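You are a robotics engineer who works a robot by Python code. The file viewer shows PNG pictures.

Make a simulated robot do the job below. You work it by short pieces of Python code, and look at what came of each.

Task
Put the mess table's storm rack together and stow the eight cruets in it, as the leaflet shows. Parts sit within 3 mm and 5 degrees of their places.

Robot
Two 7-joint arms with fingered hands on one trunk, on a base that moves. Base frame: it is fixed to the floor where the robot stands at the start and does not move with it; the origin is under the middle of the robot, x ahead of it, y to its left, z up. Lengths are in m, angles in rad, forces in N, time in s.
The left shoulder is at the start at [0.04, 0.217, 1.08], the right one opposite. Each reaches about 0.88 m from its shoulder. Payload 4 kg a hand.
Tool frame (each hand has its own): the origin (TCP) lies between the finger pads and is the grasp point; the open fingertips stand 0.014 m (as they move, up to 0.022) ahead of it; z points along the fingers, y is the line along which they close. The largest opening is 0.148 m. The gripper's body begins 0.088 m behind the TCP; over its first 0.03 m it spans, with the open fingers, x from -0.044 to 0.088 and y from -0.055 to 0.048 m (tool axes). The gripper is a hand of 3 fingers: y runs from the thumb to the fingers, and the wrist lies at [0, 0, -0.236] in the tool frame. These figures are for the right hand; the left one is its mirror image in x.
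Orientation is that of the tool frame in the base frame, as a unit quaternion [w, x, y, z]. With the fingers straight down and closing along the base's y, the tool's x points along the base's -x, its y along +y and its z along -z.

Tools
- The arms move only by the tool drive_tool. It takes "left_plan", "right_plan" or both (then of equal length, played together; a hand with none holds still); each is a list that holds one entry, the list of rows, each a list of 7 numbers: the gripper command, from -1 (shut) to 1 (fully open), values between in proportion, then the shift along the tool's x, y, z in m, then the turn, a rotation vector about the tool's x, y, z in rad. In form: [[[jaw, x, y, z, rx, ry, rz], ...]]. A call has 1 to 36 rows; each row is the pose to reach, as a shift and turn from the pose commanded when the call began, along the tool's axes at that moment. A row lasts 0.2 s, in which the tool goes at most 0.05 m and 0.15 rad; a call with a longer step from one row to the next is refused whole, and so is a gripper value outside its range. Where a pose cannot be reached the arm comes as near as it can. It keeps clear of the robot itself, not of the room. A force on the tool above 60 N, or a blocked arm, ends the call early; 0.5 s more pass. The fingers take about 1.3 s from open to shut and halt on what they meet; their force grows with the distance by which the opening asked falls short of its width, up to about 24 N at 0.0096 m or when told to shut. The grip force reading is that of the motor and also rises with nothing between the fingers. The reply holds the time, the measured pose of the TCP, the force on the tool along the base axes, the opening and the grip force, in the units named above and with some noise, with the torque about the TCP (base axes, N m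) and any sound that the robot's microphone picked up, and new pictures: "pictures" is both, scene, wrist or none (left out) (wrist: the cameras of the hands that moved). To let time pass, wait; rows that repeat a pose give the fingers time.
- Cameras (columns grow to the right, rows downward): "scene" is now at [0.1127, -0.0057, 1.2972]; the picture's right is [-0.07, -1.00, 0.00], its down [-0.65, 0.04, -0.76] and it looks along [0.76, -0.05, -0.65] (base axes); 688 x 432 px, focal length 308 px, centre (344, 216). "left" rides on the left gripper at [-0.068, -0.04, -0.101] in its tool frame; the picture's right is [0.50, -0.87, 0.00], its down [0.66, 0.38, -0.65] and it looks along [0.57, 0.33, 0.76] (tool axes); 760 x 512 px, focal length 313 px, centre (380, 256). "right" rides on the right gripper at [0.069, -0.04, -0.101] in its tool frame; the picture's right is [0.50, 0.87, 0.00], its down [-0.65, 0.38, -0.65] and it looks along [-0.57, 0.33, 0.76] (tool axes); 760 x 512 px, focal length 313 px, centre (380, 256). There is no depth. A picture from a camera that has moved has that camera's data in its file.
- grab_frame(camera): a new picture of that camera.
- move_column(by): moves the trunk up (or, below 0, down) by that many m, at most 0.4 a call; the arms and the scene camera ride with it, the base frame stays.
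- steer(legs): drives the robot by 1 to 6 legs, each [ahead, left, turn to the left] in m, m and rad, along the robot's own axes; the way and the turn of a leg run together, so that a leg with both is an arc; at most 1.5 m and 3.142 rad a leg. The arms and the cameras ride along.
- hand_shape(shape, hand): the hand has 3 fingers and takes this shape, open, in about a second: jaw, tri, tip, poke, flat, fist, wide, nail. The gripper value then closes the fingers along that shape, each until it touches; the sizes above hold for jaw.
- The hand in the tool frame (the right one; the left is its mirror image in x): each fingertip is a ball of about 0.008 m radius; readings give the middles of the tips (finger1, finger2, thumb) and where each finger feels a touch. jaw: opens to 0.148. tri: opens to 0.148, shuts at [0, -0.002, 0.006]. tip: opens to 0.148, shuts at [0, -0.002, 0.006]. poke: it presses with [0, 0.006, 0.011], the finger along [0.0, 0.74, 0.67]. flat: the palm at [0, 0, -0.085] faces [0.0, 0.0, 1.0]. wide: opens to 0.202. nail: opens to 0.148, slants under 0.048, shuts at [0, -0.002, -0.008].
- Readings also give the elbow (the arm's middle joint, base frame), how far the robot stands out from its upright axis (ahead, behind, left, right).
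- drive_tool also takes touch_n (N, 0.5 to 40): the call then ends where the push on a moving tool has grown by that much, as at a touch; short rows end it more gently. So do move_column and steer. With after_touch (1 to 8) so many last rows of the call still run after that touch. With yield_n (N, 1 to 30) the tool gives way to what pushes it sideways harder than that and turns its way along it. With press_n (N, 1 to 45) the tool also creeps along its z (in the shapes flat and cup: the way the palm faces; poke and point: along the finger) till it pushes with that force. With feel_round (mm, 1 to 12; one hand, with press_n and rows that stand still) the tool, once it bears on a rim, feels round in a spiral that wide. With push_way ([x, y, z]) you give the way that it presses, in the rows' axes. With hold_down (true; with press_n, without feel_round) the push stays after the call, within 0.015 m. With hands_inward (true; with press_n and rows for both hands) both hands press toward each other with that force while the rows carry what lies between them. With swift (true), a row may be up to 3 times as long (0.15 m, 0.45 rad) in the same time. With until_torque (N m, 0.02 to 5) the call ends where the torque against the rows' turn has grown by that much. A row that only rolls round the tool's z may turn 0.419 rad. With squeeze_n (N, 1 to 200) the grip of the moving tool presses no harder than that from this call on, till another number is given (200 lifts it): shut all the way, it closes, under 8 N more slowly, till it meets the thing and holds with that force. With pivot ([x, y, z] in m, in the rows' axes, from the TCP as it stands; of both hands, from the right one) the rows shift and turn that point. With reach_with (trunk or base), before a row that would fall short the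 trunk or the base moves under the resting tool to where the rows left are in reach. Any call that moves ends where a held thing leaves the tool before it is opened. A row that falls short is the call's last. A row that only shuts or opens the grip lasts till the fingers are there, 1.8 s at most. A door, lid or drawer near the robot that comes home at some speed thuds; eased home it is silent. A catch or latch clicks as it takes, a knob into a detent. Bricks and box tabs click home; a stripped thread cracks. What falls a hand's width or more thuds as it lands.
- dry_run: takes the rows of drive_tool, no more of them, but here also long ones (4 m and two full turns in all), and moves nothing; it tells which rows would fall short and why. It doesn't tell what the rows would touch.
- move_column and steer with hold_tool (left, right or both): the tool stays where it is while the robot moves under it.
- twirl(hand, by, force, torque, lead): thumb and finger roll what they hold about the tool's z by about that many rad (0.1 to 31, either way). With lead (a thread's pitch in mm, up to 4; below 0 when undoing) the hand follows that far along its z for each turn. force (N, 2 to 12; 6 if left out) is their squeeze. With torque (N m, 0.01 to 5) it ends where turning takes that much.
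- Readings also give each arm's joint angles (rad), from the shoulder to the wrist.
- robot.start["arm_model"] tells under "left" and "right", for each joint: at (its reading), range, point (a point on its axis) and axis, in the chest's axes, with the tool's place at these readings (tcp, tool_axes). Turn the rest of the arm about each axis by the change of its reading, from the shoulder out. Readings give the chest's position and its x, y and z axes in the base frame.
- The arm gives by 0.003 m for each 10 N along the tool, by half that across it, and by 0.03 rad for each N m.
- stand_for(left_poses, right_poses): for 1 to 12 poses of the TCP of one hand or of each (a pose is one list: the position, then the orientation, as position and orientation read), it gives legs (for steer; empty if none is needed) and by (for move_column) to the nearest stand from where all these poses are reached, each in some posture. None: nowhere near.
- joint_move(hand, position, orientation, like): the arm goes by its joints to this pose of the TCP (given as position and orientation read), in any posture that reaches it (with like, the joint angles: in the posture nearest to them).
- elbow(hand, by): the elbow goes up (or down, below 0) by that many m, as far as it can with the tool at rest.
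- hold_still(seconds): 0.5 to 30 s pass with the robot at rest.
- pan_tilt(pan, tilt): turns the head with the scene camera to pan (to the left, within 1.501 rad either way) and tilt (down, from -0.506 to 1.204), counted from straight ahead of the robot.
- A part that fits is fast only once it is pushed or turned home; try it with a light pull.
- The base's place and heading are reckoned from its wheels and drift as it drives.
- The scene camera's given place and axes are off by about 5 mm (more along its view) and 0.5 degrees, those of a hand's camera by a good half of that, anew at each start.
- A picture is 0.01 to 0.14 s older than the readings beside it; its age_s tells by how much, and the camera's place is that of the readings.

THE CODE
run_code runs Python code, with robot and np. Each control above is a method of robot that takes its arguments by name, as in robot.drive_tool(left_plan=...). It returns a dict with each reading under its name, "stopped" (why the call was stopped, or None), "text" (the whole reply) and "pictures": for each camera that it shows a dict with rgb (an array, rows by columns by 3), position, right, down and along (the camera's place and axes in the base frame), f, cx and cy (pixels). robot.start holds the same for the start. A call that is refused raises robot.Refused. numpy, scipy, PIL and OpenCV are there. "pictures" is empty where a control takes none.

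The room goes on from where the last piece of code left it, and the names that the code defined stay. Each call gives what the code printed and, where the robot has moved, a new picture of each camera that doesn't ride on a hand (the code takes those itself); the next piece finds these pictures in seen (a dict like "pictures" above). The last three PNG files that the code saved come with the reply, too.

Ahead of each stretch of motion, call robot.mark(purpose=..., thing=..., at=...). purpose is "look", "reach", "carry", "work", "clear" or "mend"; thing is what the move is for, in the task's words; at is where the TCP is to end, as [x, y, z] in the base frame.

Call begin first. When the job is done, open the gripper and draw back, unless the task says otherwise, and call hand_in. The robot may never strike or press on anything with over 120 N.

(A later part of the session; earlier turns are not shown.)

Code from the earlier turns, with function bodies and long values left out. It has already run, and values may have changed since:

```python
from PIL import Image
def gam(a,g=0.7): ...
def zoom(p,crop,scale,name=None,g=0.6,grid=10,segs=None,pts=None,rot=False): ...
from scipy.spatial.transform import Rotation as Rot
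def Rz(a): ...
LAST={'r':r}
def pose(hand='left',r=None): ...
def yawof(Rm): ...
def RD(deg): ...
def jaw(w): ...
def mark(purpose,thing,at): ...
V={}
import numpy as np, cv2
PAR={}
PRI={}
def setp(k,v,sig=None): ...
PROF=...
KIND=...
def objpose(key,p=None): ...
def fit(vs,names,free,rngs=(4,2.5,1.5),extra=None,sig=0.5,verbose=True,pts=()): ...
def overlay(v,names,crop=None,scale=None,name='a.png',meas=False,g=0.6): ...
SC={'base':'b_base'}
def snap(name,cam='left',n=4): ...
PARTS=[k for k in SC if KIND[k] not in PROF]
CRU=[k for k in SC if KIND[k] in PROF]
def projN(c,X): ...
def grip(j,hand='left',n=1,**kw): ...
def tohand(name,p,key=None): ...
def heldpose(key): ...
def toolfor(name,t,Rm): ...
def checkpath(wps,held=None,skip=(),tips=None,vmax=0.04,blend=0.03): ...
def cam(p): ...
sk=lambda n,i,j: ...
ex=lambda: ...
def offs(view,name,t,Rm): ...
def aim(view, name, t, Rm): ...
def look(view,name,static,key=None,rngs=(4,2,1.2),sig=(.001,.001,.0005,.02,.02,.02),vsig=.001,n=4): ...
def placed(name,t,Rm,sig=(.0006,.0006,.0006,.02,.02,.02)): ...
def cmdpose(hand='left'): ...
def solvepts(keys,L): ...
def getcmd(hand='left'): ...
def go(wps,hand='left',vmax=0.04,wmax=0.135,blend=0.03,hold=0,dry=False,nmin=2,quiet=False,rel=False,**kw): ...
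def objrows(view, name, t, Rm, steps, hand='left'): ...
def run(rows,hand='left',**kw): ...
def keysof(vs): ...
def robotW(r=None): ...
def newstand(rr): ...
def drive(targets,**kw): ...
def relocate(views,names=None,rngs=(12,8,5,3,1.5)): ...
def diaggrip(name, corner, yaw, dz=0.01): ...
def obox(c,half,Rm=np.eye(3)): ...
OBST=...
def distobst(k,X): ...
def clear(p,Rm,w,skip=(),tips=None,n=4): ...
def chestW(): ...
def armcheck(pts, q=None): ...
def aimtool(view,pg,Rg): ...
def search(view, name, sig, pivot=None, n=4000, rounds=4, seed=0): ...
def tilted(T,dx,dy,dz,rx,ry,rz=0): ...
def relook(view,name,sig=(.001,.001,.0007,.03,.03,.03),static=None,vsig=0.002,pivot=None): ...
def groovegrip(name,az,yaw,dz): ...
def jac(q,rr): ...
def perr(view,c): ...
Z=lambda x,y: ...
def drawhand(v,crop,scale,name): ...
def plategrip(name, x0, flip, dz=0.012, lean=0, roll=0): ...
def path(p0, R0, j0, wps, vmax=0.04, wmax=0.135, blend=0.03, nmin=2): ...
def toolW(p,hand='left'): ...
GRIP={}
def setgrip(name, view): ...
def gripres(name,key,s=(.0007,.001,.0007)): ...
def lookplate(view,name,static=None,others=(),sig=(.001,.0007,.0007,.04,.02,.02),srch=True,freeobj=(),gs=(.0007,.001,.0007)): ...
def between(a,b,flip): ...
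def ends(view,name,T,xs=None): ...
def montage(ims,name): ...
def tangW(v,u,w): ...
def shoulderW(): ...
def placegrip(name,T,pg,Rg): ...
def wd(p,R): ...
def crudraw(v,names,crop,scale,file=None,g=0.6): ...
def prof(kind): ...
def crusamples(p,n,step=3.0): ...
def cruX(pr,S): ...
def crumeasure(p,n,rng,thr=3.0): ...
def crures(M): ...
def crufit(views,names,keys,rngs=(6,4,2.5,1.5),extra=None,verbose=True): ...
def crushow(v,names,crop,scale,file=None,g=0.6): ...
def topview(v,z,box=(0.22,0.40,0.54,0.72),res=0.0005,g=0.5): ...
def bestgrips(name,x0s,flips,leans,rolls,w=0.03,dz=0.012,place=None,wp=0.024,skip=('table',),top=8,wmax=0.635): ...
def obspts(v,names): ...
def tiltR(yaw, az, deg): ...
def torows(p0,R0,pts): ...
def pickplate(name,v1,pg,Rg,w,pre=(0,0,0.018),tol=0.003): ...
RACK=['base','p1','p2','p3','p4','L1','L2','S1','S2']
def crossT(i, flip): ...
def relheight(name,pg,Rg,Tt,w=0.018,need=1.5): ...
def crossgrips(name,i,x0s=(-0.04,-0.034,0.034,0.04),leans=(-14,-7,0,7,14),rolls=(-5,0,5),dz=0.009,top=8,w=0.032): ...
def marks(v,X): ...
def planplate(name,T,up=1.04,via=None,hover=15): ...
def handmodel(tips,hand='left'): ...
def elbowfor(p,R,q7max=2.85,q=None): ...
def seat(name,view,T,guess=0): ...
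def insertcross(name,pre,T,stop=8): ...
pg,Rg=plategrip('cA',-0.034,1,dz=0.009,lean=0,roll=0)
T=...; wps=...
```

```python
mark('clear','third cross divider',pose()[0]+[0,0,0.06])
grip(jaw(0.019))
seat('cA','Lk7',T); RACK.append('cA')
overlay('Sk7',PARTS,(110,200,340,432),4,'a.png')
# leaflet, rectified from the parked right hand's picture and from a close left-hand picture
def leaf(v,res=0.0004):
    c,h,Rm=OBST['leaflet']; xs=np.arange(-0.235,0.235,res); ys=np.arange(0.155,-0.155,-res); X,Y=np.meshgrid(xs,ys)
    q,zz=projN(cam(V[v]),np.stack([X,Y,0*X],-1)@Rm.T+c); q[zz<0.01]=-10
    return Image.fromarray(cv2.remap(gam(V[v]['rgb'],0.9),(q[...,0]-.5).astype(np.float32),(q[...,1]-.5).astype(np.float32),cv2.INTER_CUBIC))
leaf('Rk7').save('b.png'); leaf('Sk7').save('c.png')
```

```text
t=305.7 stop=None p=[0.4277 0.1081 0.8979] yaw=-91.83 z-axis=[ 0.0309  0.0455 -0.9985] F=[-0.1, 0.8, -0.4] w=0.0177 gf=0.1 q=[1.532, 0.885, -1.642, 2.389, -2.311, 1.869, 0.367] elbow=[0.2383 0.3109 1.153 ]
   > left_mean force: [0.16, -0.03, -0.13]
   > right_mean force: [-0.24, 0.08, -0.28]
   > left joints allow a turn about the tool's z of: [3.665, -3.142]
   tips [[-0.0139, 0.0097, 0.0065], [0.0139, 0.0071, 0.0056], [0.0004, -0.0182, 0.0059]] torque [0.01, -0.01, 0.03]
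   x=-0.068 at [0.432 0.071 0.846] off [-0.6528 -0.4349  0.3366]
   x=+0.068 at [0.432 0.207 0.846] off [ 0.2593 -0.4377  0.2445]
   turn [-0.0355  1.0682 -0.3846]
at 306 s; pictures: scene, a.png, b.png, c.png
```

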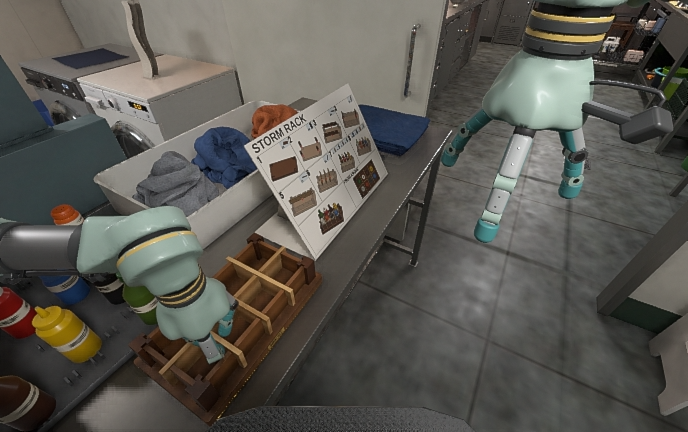

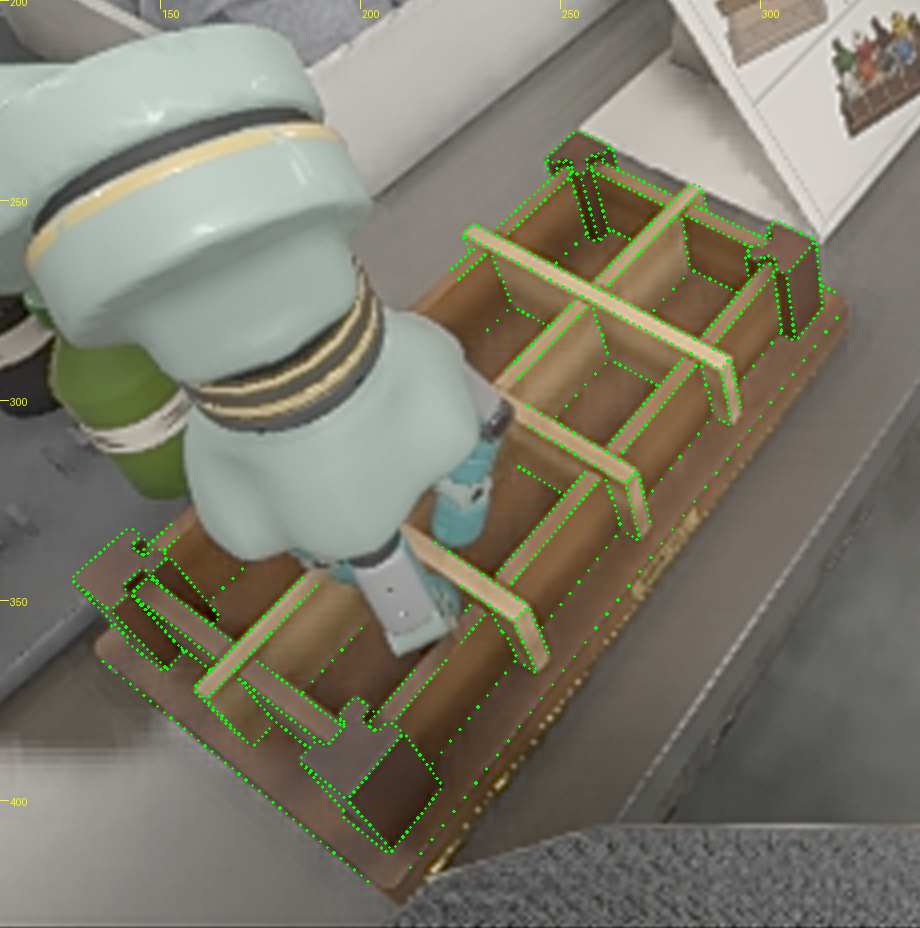

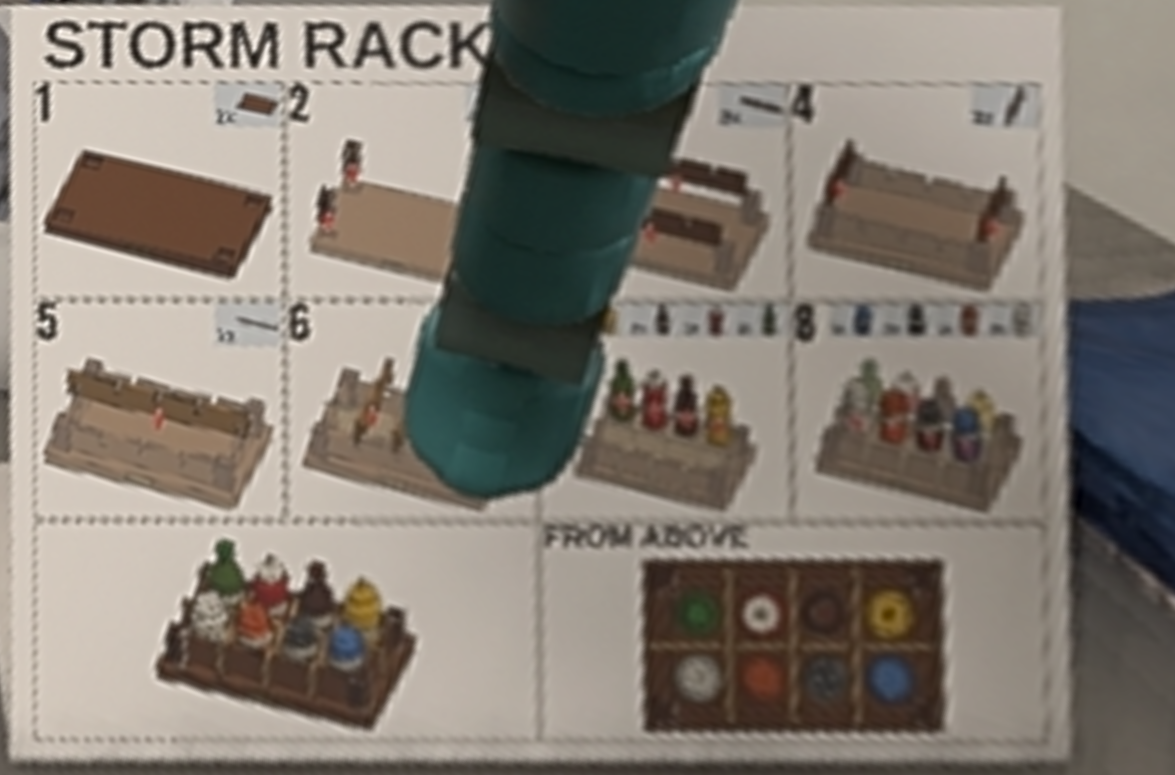

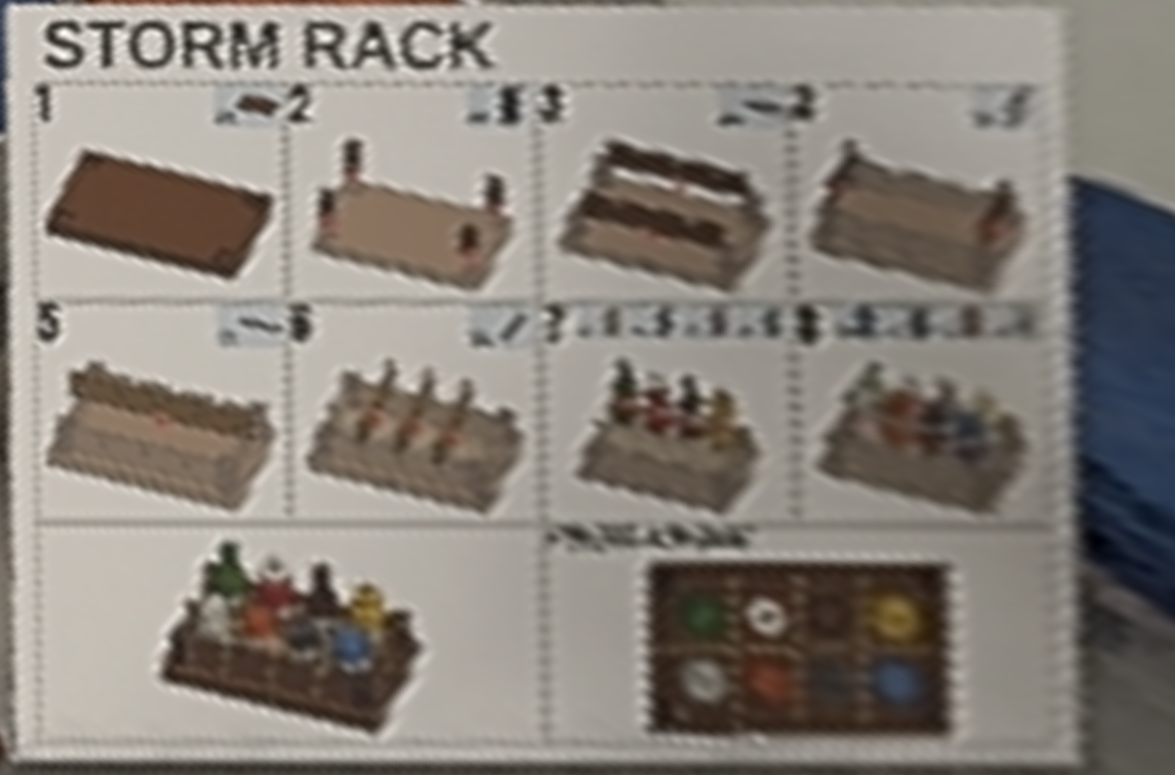

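```python
CELL={'green':(-1.5,1),'red':(-0.5,1),'brown':(0.5,1),'yellow':(1.5,1),'white':(-1.5,-1),'orange':(-0.5,-1),'black':(0.5,-1),'blue':(1.5,-1)}
def cell(n):
    i,j=CELL[n]; return np.array([0.4996,0.1392,0.8458])+Rz(-0.003)@np.array([0.068*i,0.034*j,0])
ZG={'bottle':0.128,'squeeze':0.109,'shaker':0.063}; WO={'bottle':0.05,'squeeze':0.06,'shaker':0.07}; WR={'bottle':0.04,'squeeze':0.052,'shaker':0.062}
def crugrip(n,R,t=None,zg=None):
    t=objpose(SC[n])[0] if t is None else t
    return t+np.array([0,0,zg or ZG[KIND[n]]])-R@np.array([0,0,0.006])
keepSC=dict(SC); sh=shoulderW()
for n in CELL:
    kd=KIND[n]; print(n,cell(n))
    s1='  pick ';s2='  place'
    for yw in range(-150,31,15):
        R_=RD(yw); pg=crugrip(n,R_); c1=min((clear(pg+[0,0,d],R_,WO[kd],skip=(n,'table'),n=1)[0] for d in(0,0.02,0.04)),key=lambda a:a[1])
        pp=crugrip(n,R_,cell(n)); c2=min((clear(pp+[0,0,d],R_,WR[kd],skip=(n,),n=1)[0] for d in(0,0.02,0.04)),key=lambda a:a[1])
        s1+=f' {yw}:{c1[1]:.0f}{c1[0][:3]}'; s2+=f' {yw}:{c2[1]:.0f}{c2[0][:3]}'
    print(s1,'wd %.3f'%wd(pg,R_)); print(s2,'wd %.3f'%wd(pp,R_))
    setp('f_'+n,[*cell(n),0,0,0]); SC[n]='f_'+n
SC.clear(); SC.update(keepSC)
pts=[]
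for n,v in(('blue','Ld2'),):
    t,Rm=objpose(SC[n]); c=cam(V[v])
    for r_,z_,col in((0.025,0.060,(0,255,0)),(0.025,0.065,(255,0,0)),(0.025,0.070,(255,255,0)),(0.0215,0.075,(0,255,255)),(0.0215,0.0845,(255,0,255))):
        a=np.linspace(0,6.28,90); pts+=[(u,w,col) for u,w in projN(c,np.c_[r_*np.cos(a),r_*np.sin(a),0*a+z_]+t)[0]]
zoom(V['Ld2'],(240,270,400,470),5,'a.png',pts=pts)
zoom(V['Li1'],(70,200,200,380),6,'b.png')
```

```text
green [0.3977 0.1735 0.8458]
  pick  -150:58yel -135:58bla -120:56bla -105:57bla -90:60bla -75:58yel -60:54yel -45:54yel -30:58yel -15:58bla 0:56bla 15:57bla 30:60bla wd 0.439
  place -150:68p1 -135:70p1 -120:68p1 -105:66p1 -90:66p1 -75:65p1 -60:66p1 -45:66p1 -30:68p1 -15:70p1 0:68p1 15:66p1 30:66p1 wd 0.335
red [0.4657 0.1733 0.8458]
  pick  -150:49blu -135:40blu -120:33blu -105:28blu -90:27blu -75:29blu -60:34blu -45:42blu -30:49blu -15:40blu 0:33blu 15:28blu 30:27blu wd 0.548
  place -150:-6gre -135:-0gre -120:12gre -105:25gre -90:32gre -75:24gre -60:11gre -45:-1gre -30:-6gre -15:-0gre 0:12gre 15:25gre 30:32gre wd 0.386
brown [0.5337 0.1731 0.8458]
  pick  -150:52yel -135:61yel -120:60yel -105:52yel -90:44yel -75:40yel -60:40yel -45:44yel -30:52yel -15:61yel 0:60yel 15:52yel 30:44yel wd 0.356
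  place -150:12red -135:16red -120:21red -105:27red -90:34red -75:27red -60:21red -45:16red -30:12red -15:16red 0:21red 15:27red 30:34red wd 0.445
yellow [0.6017 0.1729 0.8458]
  pick  -150:62bla -135:70bla -120:78bla -105:69bla -90:61bla -75:55bla -60:54bla -45:56bla -30:62bla -15:70bla 0:78bla 15:69bla 30:61bla wd 0.421
  place -150:-6bro -135:-0bro -120:0lea -105:3lea -90:24lea -75:24bro -60:11bro -45:-1bro -30:-6bro -15:-0bro 0:12bro 15:25bro 30:29lea wd 0.503
white [0.3975 0.1055 0.8458]
  pick  -150:120blu -135:120blu -120:122cli -105:114cli -90:110cli -75:110cli -60:114cli -45:121cli -30:129cli -15:131cli 0:122cli 15:114cli 30:110cli wd 0.507
  place -150:-1gre -135:-10gre -120:-12gre -105:-10gre -90:-0gre -75:6p2 -60:6cA -45:5red -30:-1gre -15:-10gre 0:-12gre 15:-10gre 30:-0gre wd 0.290
orange [0.4655 0.1053 0.8458]
  pick  -150:23box -135:17box -120:12box -105:-7box -90:-16box -75:-16box -60:-16box -45:-16box -30:-16box -15:-7box 0:12box 15:13bin 30:11bin wd 0.777
  place -150:-11whi -135:-11red -120:-11red -105:-11red -90:-1red -75:6L1 -60:2whi -45:-9whi -30:-11whi -15:-11red 0:-11red 15:-11red 30:-1red wd 0.350
black [0.5335 0.1051 0.8458]
  pick  -150:49cli -135:36blu -120:24blu -105:15blu -90:11blu -75:15blu -60:24blu -45:36blu -30:49cli -15:36blu 0:24blu 15:15blu 30:11blu wd 0.520
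  place -150:-11ora -135:-10bro -120:-12bro -105:-10bro -90:-0bro -75:5red -60:2ora -45:-9ora -30:-11ora -15:-10bro 0:-12bro 15:-10bro 30:-0bro wd 0.413
blue [0.6015 0.1049 0.8458]
  pick  -150:42cli -135:42cli -120:42cli -105:42cli -90:42cli -75:42cli -60:42cli -45:42cli -30:42cli -15:42cli 0:42cli 15:42cli 30:42cli wd 0.573
  place -150:-11bla -135:-11yel -120:-11yel -105:-11yel -90:-1yel -75:6cB -60:2bla -45:-9bla -30:-11bla -15:-11yel 0:-11yel 15:-11yel 30:-1yel wd 0.477
at 306 s; pictures: a.png, b.png
```

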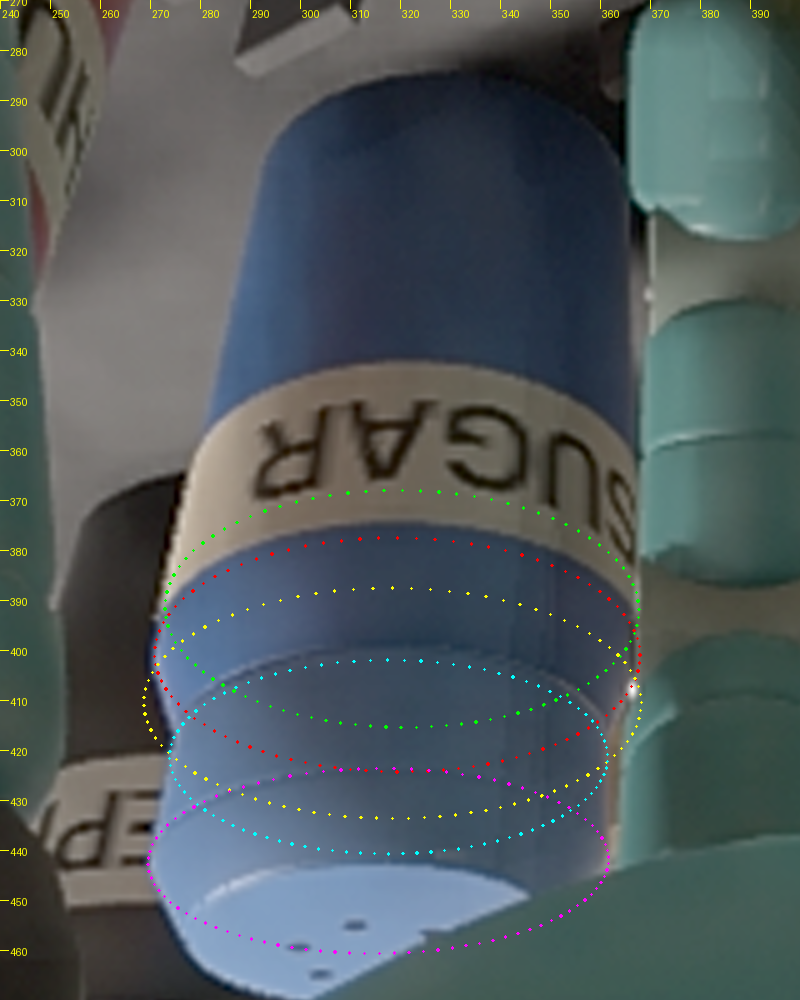

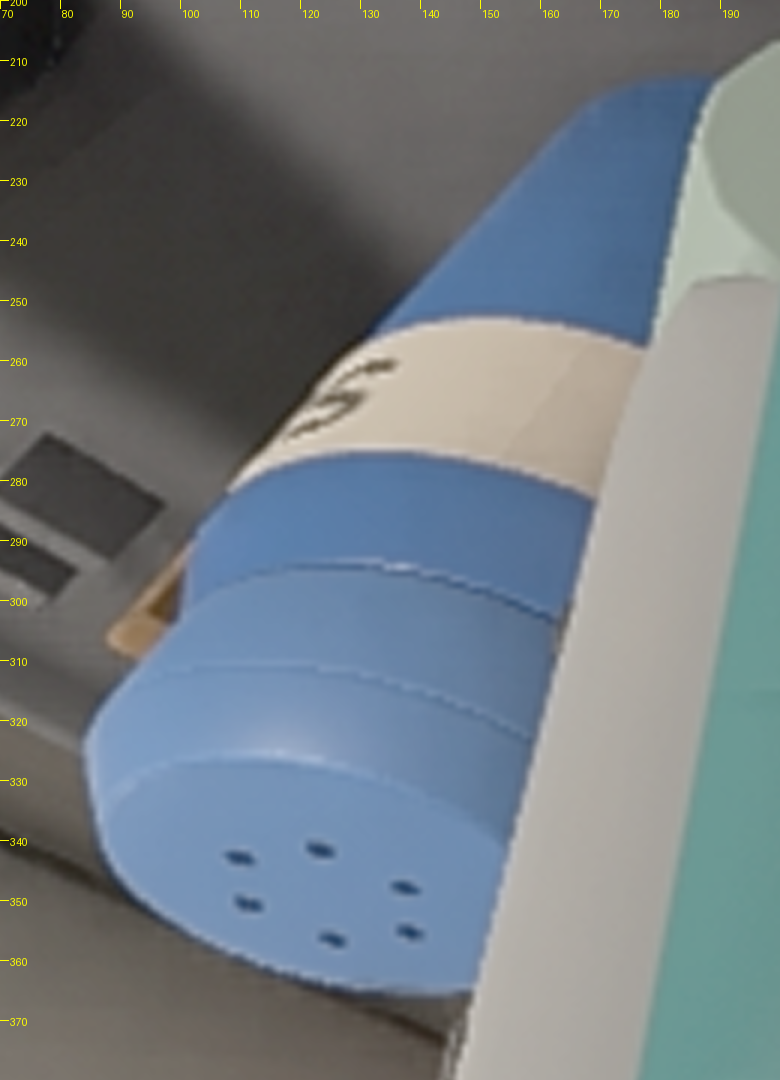

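```python
PAR['pf_shaker'][1]=0.067; PAR['pf_shaker'][3]=0.074
for kd in('shaker','squeeze','bottle'): PROF[kd]=[tuple(a) for a in prof(kd)]
ZG['shaker']=0.079; WO['shaker']=0.064; WR['shaker']=0.054
def crucheck(view,n):
    # where the cruet stands against the tool's axis, at the height of the fingertips
    if view not in V: snap(view)
    key='t'+view; setp(key,PAR[SC[n]].copy()); V[view]['sc'][n]=key
    M=crufit([view],[n],[key],rngs=(8,5,2.5,1.5),verbose=True)
    tt,Rt=toolW(V[view]); c=objpose(key)[0]+[0,0,ZG[KIND[n]]]; e=c-(tt+Rt@[0,0,0.006]); print('   cruet from the tips\' middle, mm',np.round(e*1000,1),'model',np.round((PAR[key]-PAR[SC[n]])[:2]*1000,1)); return e
def cruhold(view,n):
    tohand(n,V[view]); GRIP[n]=(np.array([0,0,ZG[KIND[n]]]),np.array([0,0,0.006]))
def crulook(view,n,others=('scene','right'),static=None):
    if view not in V: snap(view)
    static=static or RACK; vs=[view]
    key='h_'+view; setp(key,PAR[SC[n]].copy(),(.003,.003,.002,.04,.04,.01)); SC[n]=key; V[view]['sc'][n]=key
    PRI['v_'+view]=(np.zeros(6),np.array([.0015]*3+[.002]*3))
    for c in others:
        v=c[0].upper()+view[1:]
        if v not in V: snap(v,c)
        V[v]['pair']=view; V[v]['sc'][n]=key; vs.append(v); PRI['v_'+v]=(np.zeros(6),np.array([.002]*3+[.002]*3))
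    fit(vs,static,['v_'+v for v in vs],rngs=(5,3,1.5),verbose=False)
    crufit(vs,[n],[key],rngs=(6,3,1.5),extra=lambda:gripres(n,key,(.0015,.0015,.002)))
    print('   held',PAR[key],'v',np.round(PAR['v_'+view]*1000,1),'slip',np.round(gripres(n,key,(.001,)*3),1)); return vs
def cruoff(view,n,tgt):
    t,Rm=objpose(V[view]['sc'][n],V[view]); print('   foot off, mm',np.round((t-tgt)*1000,1),'lean deg',np.round(np.degrees(Rm[:2,2]),2)); return t-tgt,Rm[:2,2]
def cruaim(view,n,t):
    # upright at t, with the least turn
    tv,Rv=objpose(V[view]['sc'][n],V[view]); z=Rv[:,2]; a=np.cross(z,[0,0,1.]); Rn=Rot.from_rotvec(a/max(np.linalg.norm(a),1e-9)*np.arcsin(np.linalg.norm(a))).as_matrix()@Rv
    return aim(view,n,t,Rn)
n='green'; Rg=RD(-90); pg=crugrip(n,Rg); w=WO[KIND[n]]
p0,R0=pose()
wps=[(p0+[0,0,0.008],R0,jaw(0.022),0.006),(p0+[0,0,0.035],R0,jaw(0.03),0.02),(np.array([p0[0],p0[1]+0.03,1.01]),Rg,jaw(w)),(pg+[0,-0.005,0.06],Rg,jaw(w)),(pg+[0,0,0.022],Rg,None,0.02),(pg,Rg,jaw(w),0.007)]
checkpath(wps); armcheck(go(wps,dry=True))
```

```text
clear ('hand', 'D') (-0.5, array([0.428, 0.108, 0.899]))
  clear ('hand', 'cA') (0.1, array([0.428, 0.108, 0.899]))
  clear ('hand', 'L1') (2.3, array([0.428, 0.108, 0.899]))
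  clear ('hand', 'green') (11.3, array([0.423, 0.296, 0.964]))
  clear ('hand', 'p2') (23.3, array([0.428, 0.108, 0.899]))
  clear ('hand', 'cC') (28.7, array([0.428, 0.108, 0.899]))
16 rows: every row is in reach
  arm: least clearance (np.float64(0.127), 'brown') ik error 0.0001 last q [ 1.75  1.14 -1.71  1.86 -2.11  1.91 -0.42] elbow [0.1449 0.3204 1.191 ]
at 306 s; pictures: scene
```

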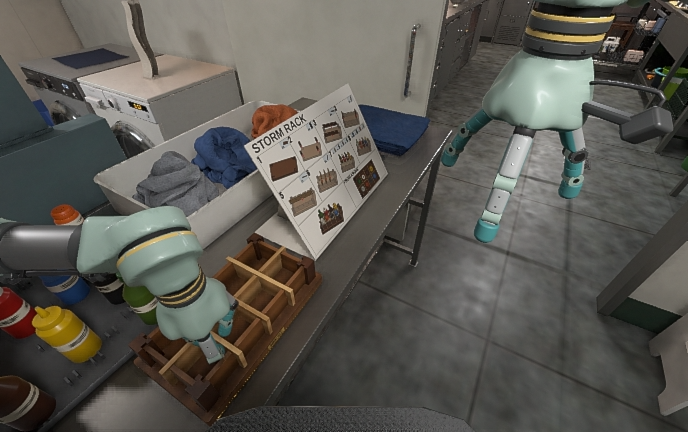

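```python
mark('reach','green bottle',pg)
go(wps)
e=crucheck('Lm1',n)
crushow('Lm1',CRU,(0,0,760,512),1.8,'a.png')
snap('Sm1','scene'); snap('Rm1','right')
for v in('Sm1','Rm1'): V[v]['pair']='Lm1'; PRI['v_'+v]=(np.zeros(6),np.array([.002]*3+[.002]*3))
fit(['Sm1','Rm1'],RACK,['v_Sm1','v_Rm1'],rngs=(3,2,1.2),verbose=False)
fit(['Sm1','Rm1','Lk7','Lk6','Lk4'],RACK,['v_Sm1','v_Rm1','v_Lk7','v_Lk6','v_Lk4']+['f_'+k for k in RACK[1:]],rngs=(2,1.2),verbose=False)
for k in RACK[1:]: print(k,np.round(PAR['f_'+k],4))
overlay('Sm1',PARTS,(100,210,340,432),5,'b.png')
```

```text
t=309.3 stop=None p=[0.4217 0.2965 0.9577] yaw=-90.08 z-axis=[ 0.0009 -0.0044 -1.    ] F=[-0.9, -0.6, 0.5] w=0.0491 gf=0.1 q=[1.738, 1.154, -1.686, 1.873, -2.119, 1.929, -0.426] elbow=[0.1403 0.3184 1.1887]
   > left joints allow a turn about the tool's z of: [2.618, -3.84]
   Lm1 green 139 med 0.41;
   cruet from the tips' middle, mm [ 1.1 -1.2  0.4] model [-0.5 -1.1]
p1 [ 0.3625  0.2072  0.8341 -0.0009  0.0067 -1.5706]
p2 [ 0.3629  0.0716  0.8342  0.0009  0.0044 -0.0058]
p3 [0.6348 0.0707 0.8339 0.0006 0.001  1.5628]
p4 [0.6353 0.2066 0.8339 0.005  0.003  3.1392]
L1 [0.4993 0.0714 0.8463 0.0005 0.0008 3.1389]
L2 [ 0.5     0.2068  0.846  -0.0131  0.0025 -0.002 ]
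S1 [ 0.3635  0.1397  0.8461 -0.0037  0.0035  1.5752]
S2 [ 0.6356  0.1388  0.8454 -0.0025  0.0056  1.5638]
D [ 0.4997  0.1394  0.8459  0.0005  0.0004 -0.0029]
cB [ 0.5674  0.1395  0.8463  0.0007 -0.      1.5675]
cC [ 0.4983  0.1401  0.8458 -0.0047  0.0438  1.5635]
cA [ 0.4313  0.139   0.8464 -0.0007  0.0175  1.5617]
at 309 s; pictures: scene, a.png, b.png
```

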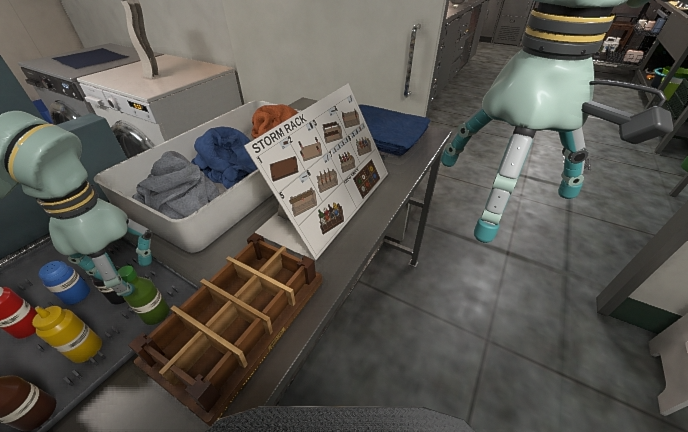

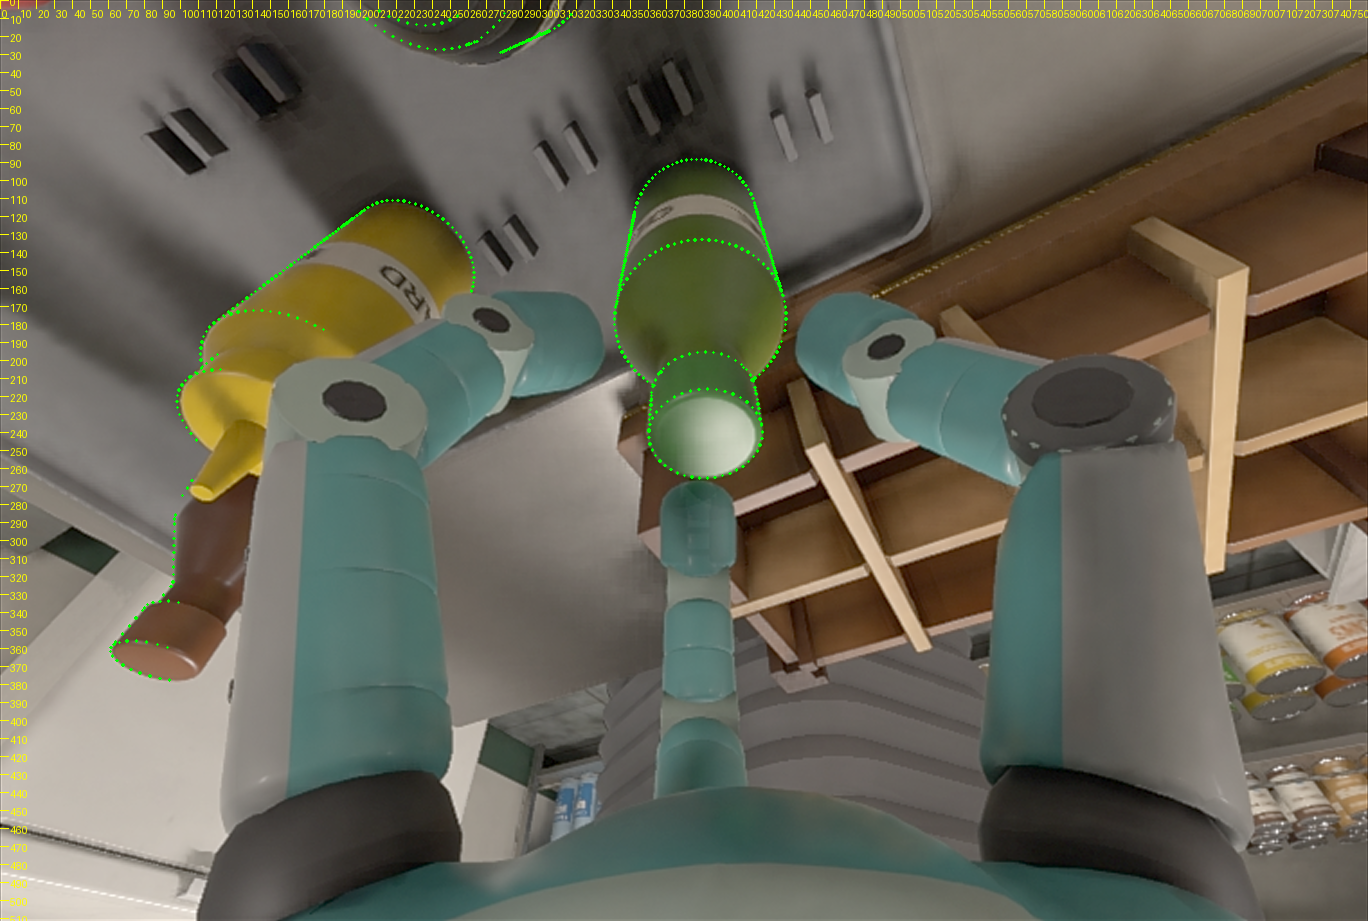

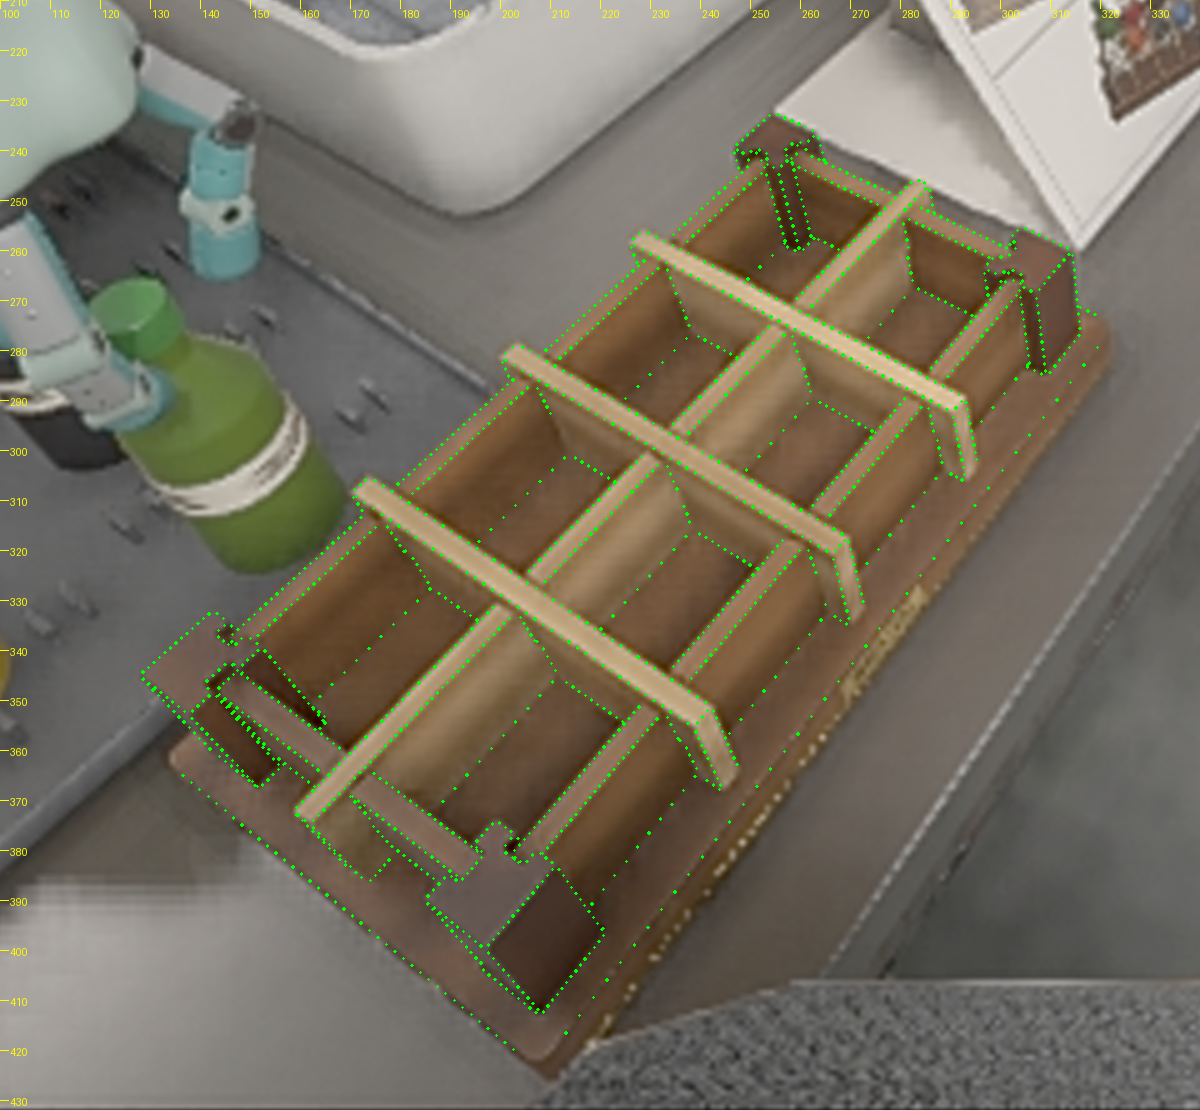

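```python
def crugrab(n,pre,up=None,yaw=-90,via=(),hover=0.012):
    grip(-1,squeeze_n=4); grip(-1,squeeze_n=200)
    snap(pre+'2'); V[pre+'2']['sc'][n]=SC[n]='t'+pre+'1'; cruhold(pre+'2',n); V[pre+'2']['sc'][n]=SC[n]
    key='h_'+pre+'2'; setp(key,PAR[SC[n]].copy(),(.003,.003,.002,.04,.04,.01)); SC[n]=key; V[pre+'2']['sc'][n]=key
    crufit([pre+'2'],[n],[key],rngs=(6,3,1.5),extra=lambda:gripres(n,key,(.0015,.0015,.002)))
    t,Rm=objpose(key,V[pre+'2']); print('   foot',t,'lean',np.degrees(Rm[:2,2]),'slip',gripres(n,key,(.001,)*3))
    crushow(pre+'2',CRU,(130,0,630,400),2.4,'a.png')
def cruplan(n,foot,yaw=-90,via=(),hover=0.066):
    # foot: height of the cruet's foot on the way
    p0,R0=pose(); th,Rh=heldpose(SC[n]); t,Rm=p0+R0@th,R0@Rh
    z=Rm[:,2]; a=np.cross(z,[0,0,1.]); Ru=Rot.from_rotvec(a/max(np.linalg.norm(a),1e-9)*np.arcsin(np.linalg.norm(a))).as_matrix()
    Rp=Rz(np.radians(yaw-yawof(R0)))@Ru@R0
    at=lambda f,R_: np.array(f,float)-R_@th
    c=cell(n); ph=at(c+[0,0,hover],Rp); h=p0[2]-t[2]
    wps=[(p0+[0,0,0.015],R0,-1,0.01),(np.array([p0[0],p0[1],foot+h]),R0,-1,0.035)]+[(np.array([x,y,foot+h]),Rp,-1) for x,y in via]+[(at([c[0],c[1],foot],Rp),Rp,-1),(ph,Rp,-1,0.01)]
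    checkpath(wps+[(at(c,Rp),Rp,-1)],held=n,skip=('base',)); armcheck(go(wps+[(at(c,Rp),Rp,-1)],dry=True,vmax=0.035)); return wps,at(c,Rp)
crugrab(n,'Lm')
wps,pe=cruplan(n,0.935)
```

```text
t=310.9 stop=None p=[0.4218 0.2967 0.9576] yaw=-90.08 z-axis=[ 0.0009 -0.0044 -1.    ] F=[0.3, 0.5, 0.7] w=0.0197 gf=4.0 q=[1.738, 1.154, -1.686, 1.871, -2.119, 1.929, -0.426] elbow=[0.1403 0.3184 1.1887]
   > left_mean force: [0.23, 0.05, 0.05]
   > left_touch: [[-0.0106, 0.0086, 0.0056], [0.013, 0.0089, 0.0068], [-0.0002, -0.0097, 0.006]]
   > right_mean force: [0.2, 0.04, 0.07]
   > left joints allow a turn about the tool's z of: [2.618, -3.84]
   tips [[-0.0158, 0.0091, 0.0059], [0.0186, 0.0109, 0.0064], [0.0002, -0.0161, 0.0056]] torque [0.0, -0.01, 0.0]
t=312.0 stop=None p=[0.4222 0.297  0.9565] yaw=-90.08 z-axis=[ 0.0009 -0.0044 -1.    ] F=[0.4, 0.0, 0.2] w=0.0194 gf=23.6 q=[1.737, 1.154, -1.686, 1.873, -2.119, 1.927, -0.426] elbow=[0.1403 0.3184 1.1887]
   > left_mean force: [0.46, 0.12, -0.01]
   > left_touch: [[-0.011, 0.007, 0.0056], [0.0121, 0.0078, 0.0046], [0.0003, -0.01, 0.0063]]
   > right_mean force: [0.15, 0.06, -0.14]
   > left joints allow a turn about the tool's z of: [2.618, -3.84]
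   tips [[-0.0149, 0.0077, 0.004], [0.0175, 0.0094, 0.005], [-0.0004, -0.0149, 0.0044]] torque [0.01, 0.0, 0.01]
   Lm2 green 122 med 0.26;
   foot [0.4226 0.2949 0.8234] lean [-1.4031  0.1515] slip [ 1.7047  2.7683 -0.8655]
  clear ('green', 'L2') (4.5, array([0.401, 0.175, 0.982]))
  clear ('green', 'D') (4.8, array([0.401, 0.175, 1.023]))
  clear ('green', 'cA') (4.9, array([0.401, 0.175, 0.979]))
  clear ('green', 'S1') (5.2, array([0.401, 0.175, 1.023]))
  clear ('green', 'p1') (8.5, array([0.401, 0.175, 1.023]))
  clear ('green', 'black') (54.6, array([0.422, 0.297, 0.959]))
14 rows: every row is in reach
  arm: least clearance (np.float64(0.164), 'yellow') ik error 0.0001 last q [ 1.73  1.08 -1.58  2.24 -2.09  2.02 -0.02] elbow [0.1681 0.3202 1.1944]
at 312 s; pictures: scene, a.png
```

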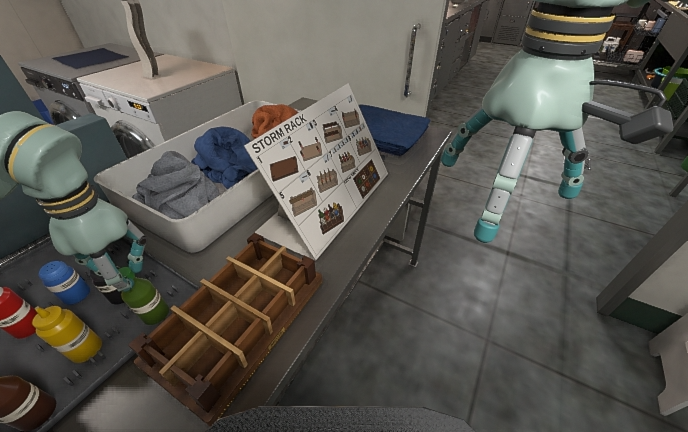

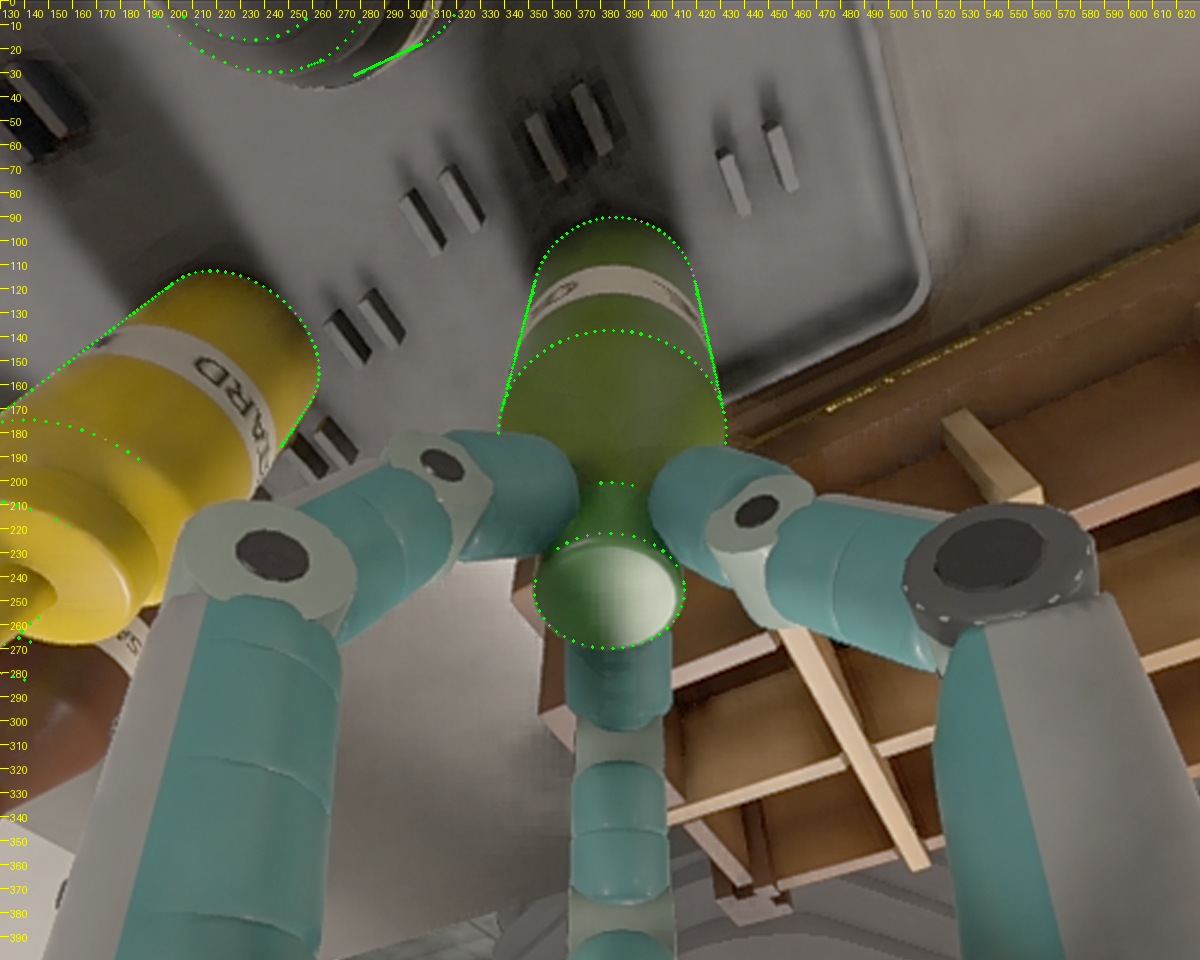

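```python
def tipcentre():
    t=np.array(LAST['r']['left_fingertips']); A=2*(t[1:,:2]-t[0,:2]); b=(t[1:,:2]**2).sum(1)-(t[0,:2]**2).sum(); c=np.linalg.solve(A,b); return np.array([c[0],c[1],t[:,2].mean()+0.001])
def crucarry(n,pre,wps,pe,thing):
    mark('carry',thing,pe)
    rr=go(wps,vmax=0.035); GRIP[n]=(GRIP[n][0],tipcentre()); print('   tips',rr['left_fingertips'])
    crulook(pre+'3',n); cruoff(pre+'3',n,cell(n)+[0,0,0.066]); print('   lag',(getcmd()[0]-pose()[0])*1000)
    crushow(pre+'3',[n],(130,0,630,400),2.4,'a.png'); crushow('S'+pre[1]+'3',[n],(100,170,340,432),4,'b.png')
crucarry(n,'Lm',wps,pe,'green bottle')
```

```text
t=315.3 stop=None p=[0.4005 0.1761 1.0446] yaw=-90.08 z-axis=[-0.026  -0.0024 -0.9997] F=[-0.5, 0.1, -2.4] w=0.0194 gf=23.9 q=[1.902, 1.058, -1.553, 2.199, -1.997, 2.162, -0.103] elbow=[0.1667 0.3159 1.233 ]
   > left_touch: [[-0.0106, 0.0084, 0.006], [0.0133, 0.009, 0.0046], [0.0004, -0.0099, 0.0045]]
   > left joints allow a turn about the tool's z of: [2.967, -3.491]
   tips [[-0.0143, 0.0097, 0.0048], [0.0175, 0.0094, 0.005], [-0.0004, -0.0149, 0.0044]]
   Lm3 green 162 med 0.24;   Sm3 green 65 med 0.28;   Rm3 green 10 med 0.46;
   held [ 0.0014  0.0002 -0.1328  0.025   0.0022  1.58  ] v [-0.7 -0.7  1.2 -1.9  1.4 -0.1] slip [ 0.1  0.5 -0.9]
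   foot off, mm [-1.5 -0.1  1.2] lean deg [0.22 0.15]
   lag [ 0.1186 -0.8492  0.2618]
at 315 s; pictures: scene, a.png, b.png
```

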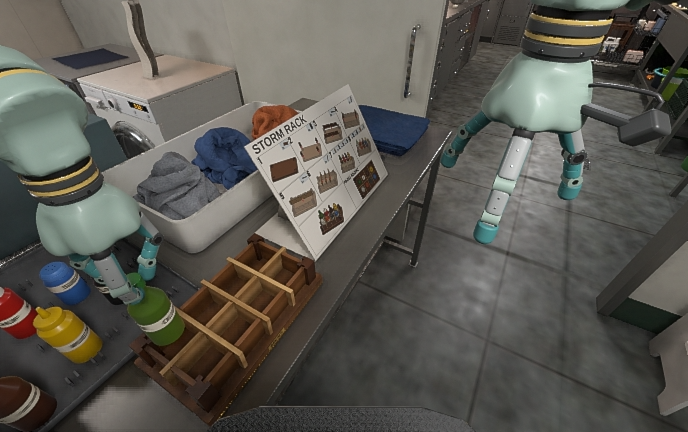

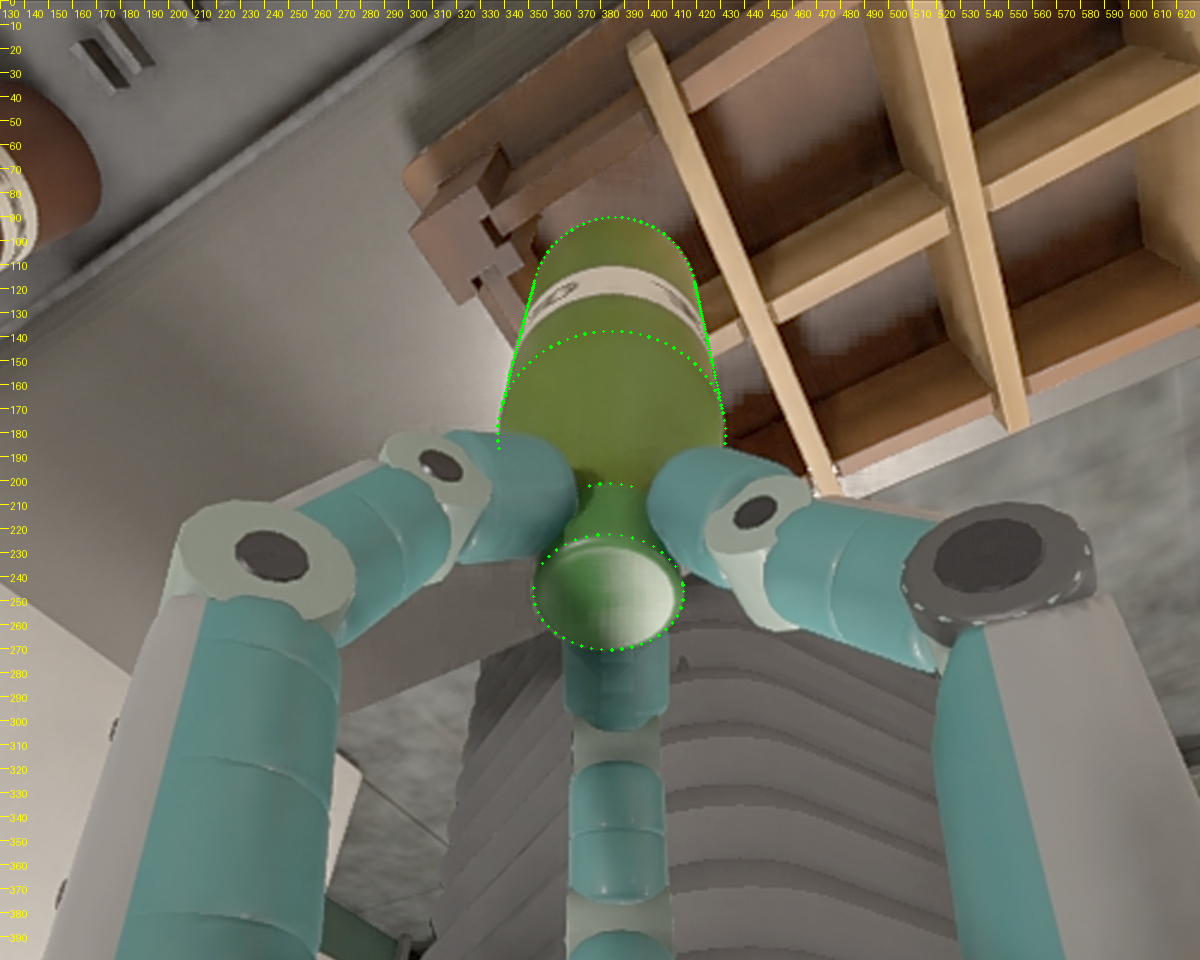

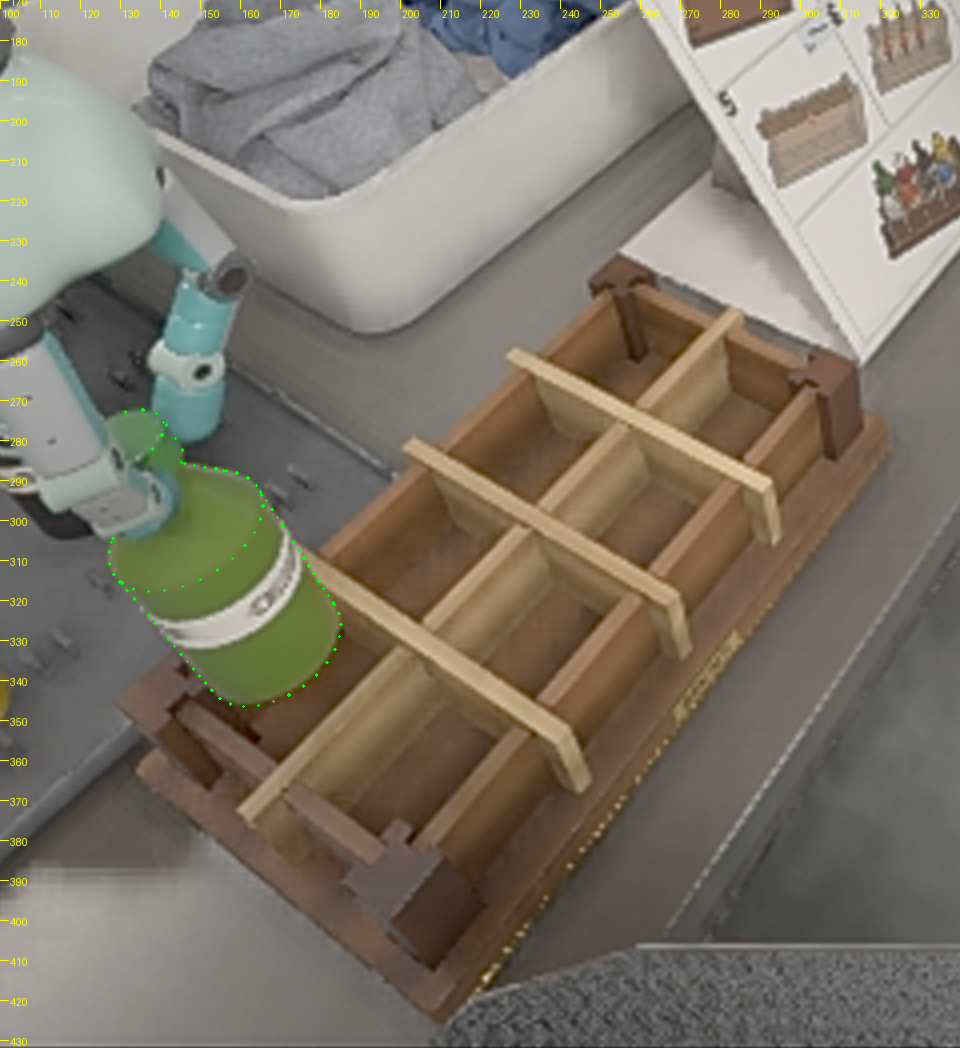

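```python
def crulower(n,pre,view=None):
    view=view or pre+'3'; c=cell(n); lag=(getcmd()[0]-pose()[0])/2; lag[2]=0
    pa,Ra=cruaim(view,n,c+[0,0,-0.003]+lag); pm,_=cruaim(view,n,c+[0,0,0.054]+lag); pn,_=cruaim(view,n,c+[0,0,0.005]+lag)
    go([(pm,Ra,-1),(pn,Ra,-1),(pa,Ra,-1,0.003)],vmax=0.005,touch_n=3,blend=0.004)
    crulook(pre+'4',n); e=cruoff(pre+'4',n,c)
    crushow(pre+'4',[n],(130,0,630,400),2.4,'a.png'); crushow('S'+pre[1]+'4',[n],(100,170,340,432),4,'b.png'); return e
e=crulower(n,'Lm')
```

```text
t=319.2 stop=stopped in row 17 (left hand): the force on the tool changed by as much as was asked; the commanded pose now lies on the row's line, as far along as the tool got p=[0.4009 0.1768 0.9775] yaw=-89.92 z-axis=[-0.02   -0.0003 -0.9998] F=[-0.2, 0.8, -1.1] w=0.0197 gf=24.1 q=[1.733, 1.086, -1.583, 2.26, -2.087, 2.011, -0.007] elbow=[0.1654 0.3183 1.1976]
   > left_touch: [[-0.0101, 0.008, 0.0054], [0.013, 0.0088, 0.0044], [0.0, -0.0102, 0.0046]]
   > left joints allow a turn about the tool's z of: [3.142, -3.491]
   > stopped in row 17 (left hand): the force on the tool changed by as much as was asked; the commanded pose now lies on the row's line, as far along as the tool got
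   Lm4 green 137 med 0.19;   Sm4 green 44 med 0.33;
   held [ 0.0014 -0.     -0.1324  0.0223  0.0017  1.5798] v [-0.4 -0.4  1.  -2.   0.5 -1.4] slip [ 0.   0.5 -1.3]
   foot off, mm [-0.2  1.3  0.4] lean deg [-0.01 -0.  ]
at 319 s; pictures: scene, a.png, b.png
```

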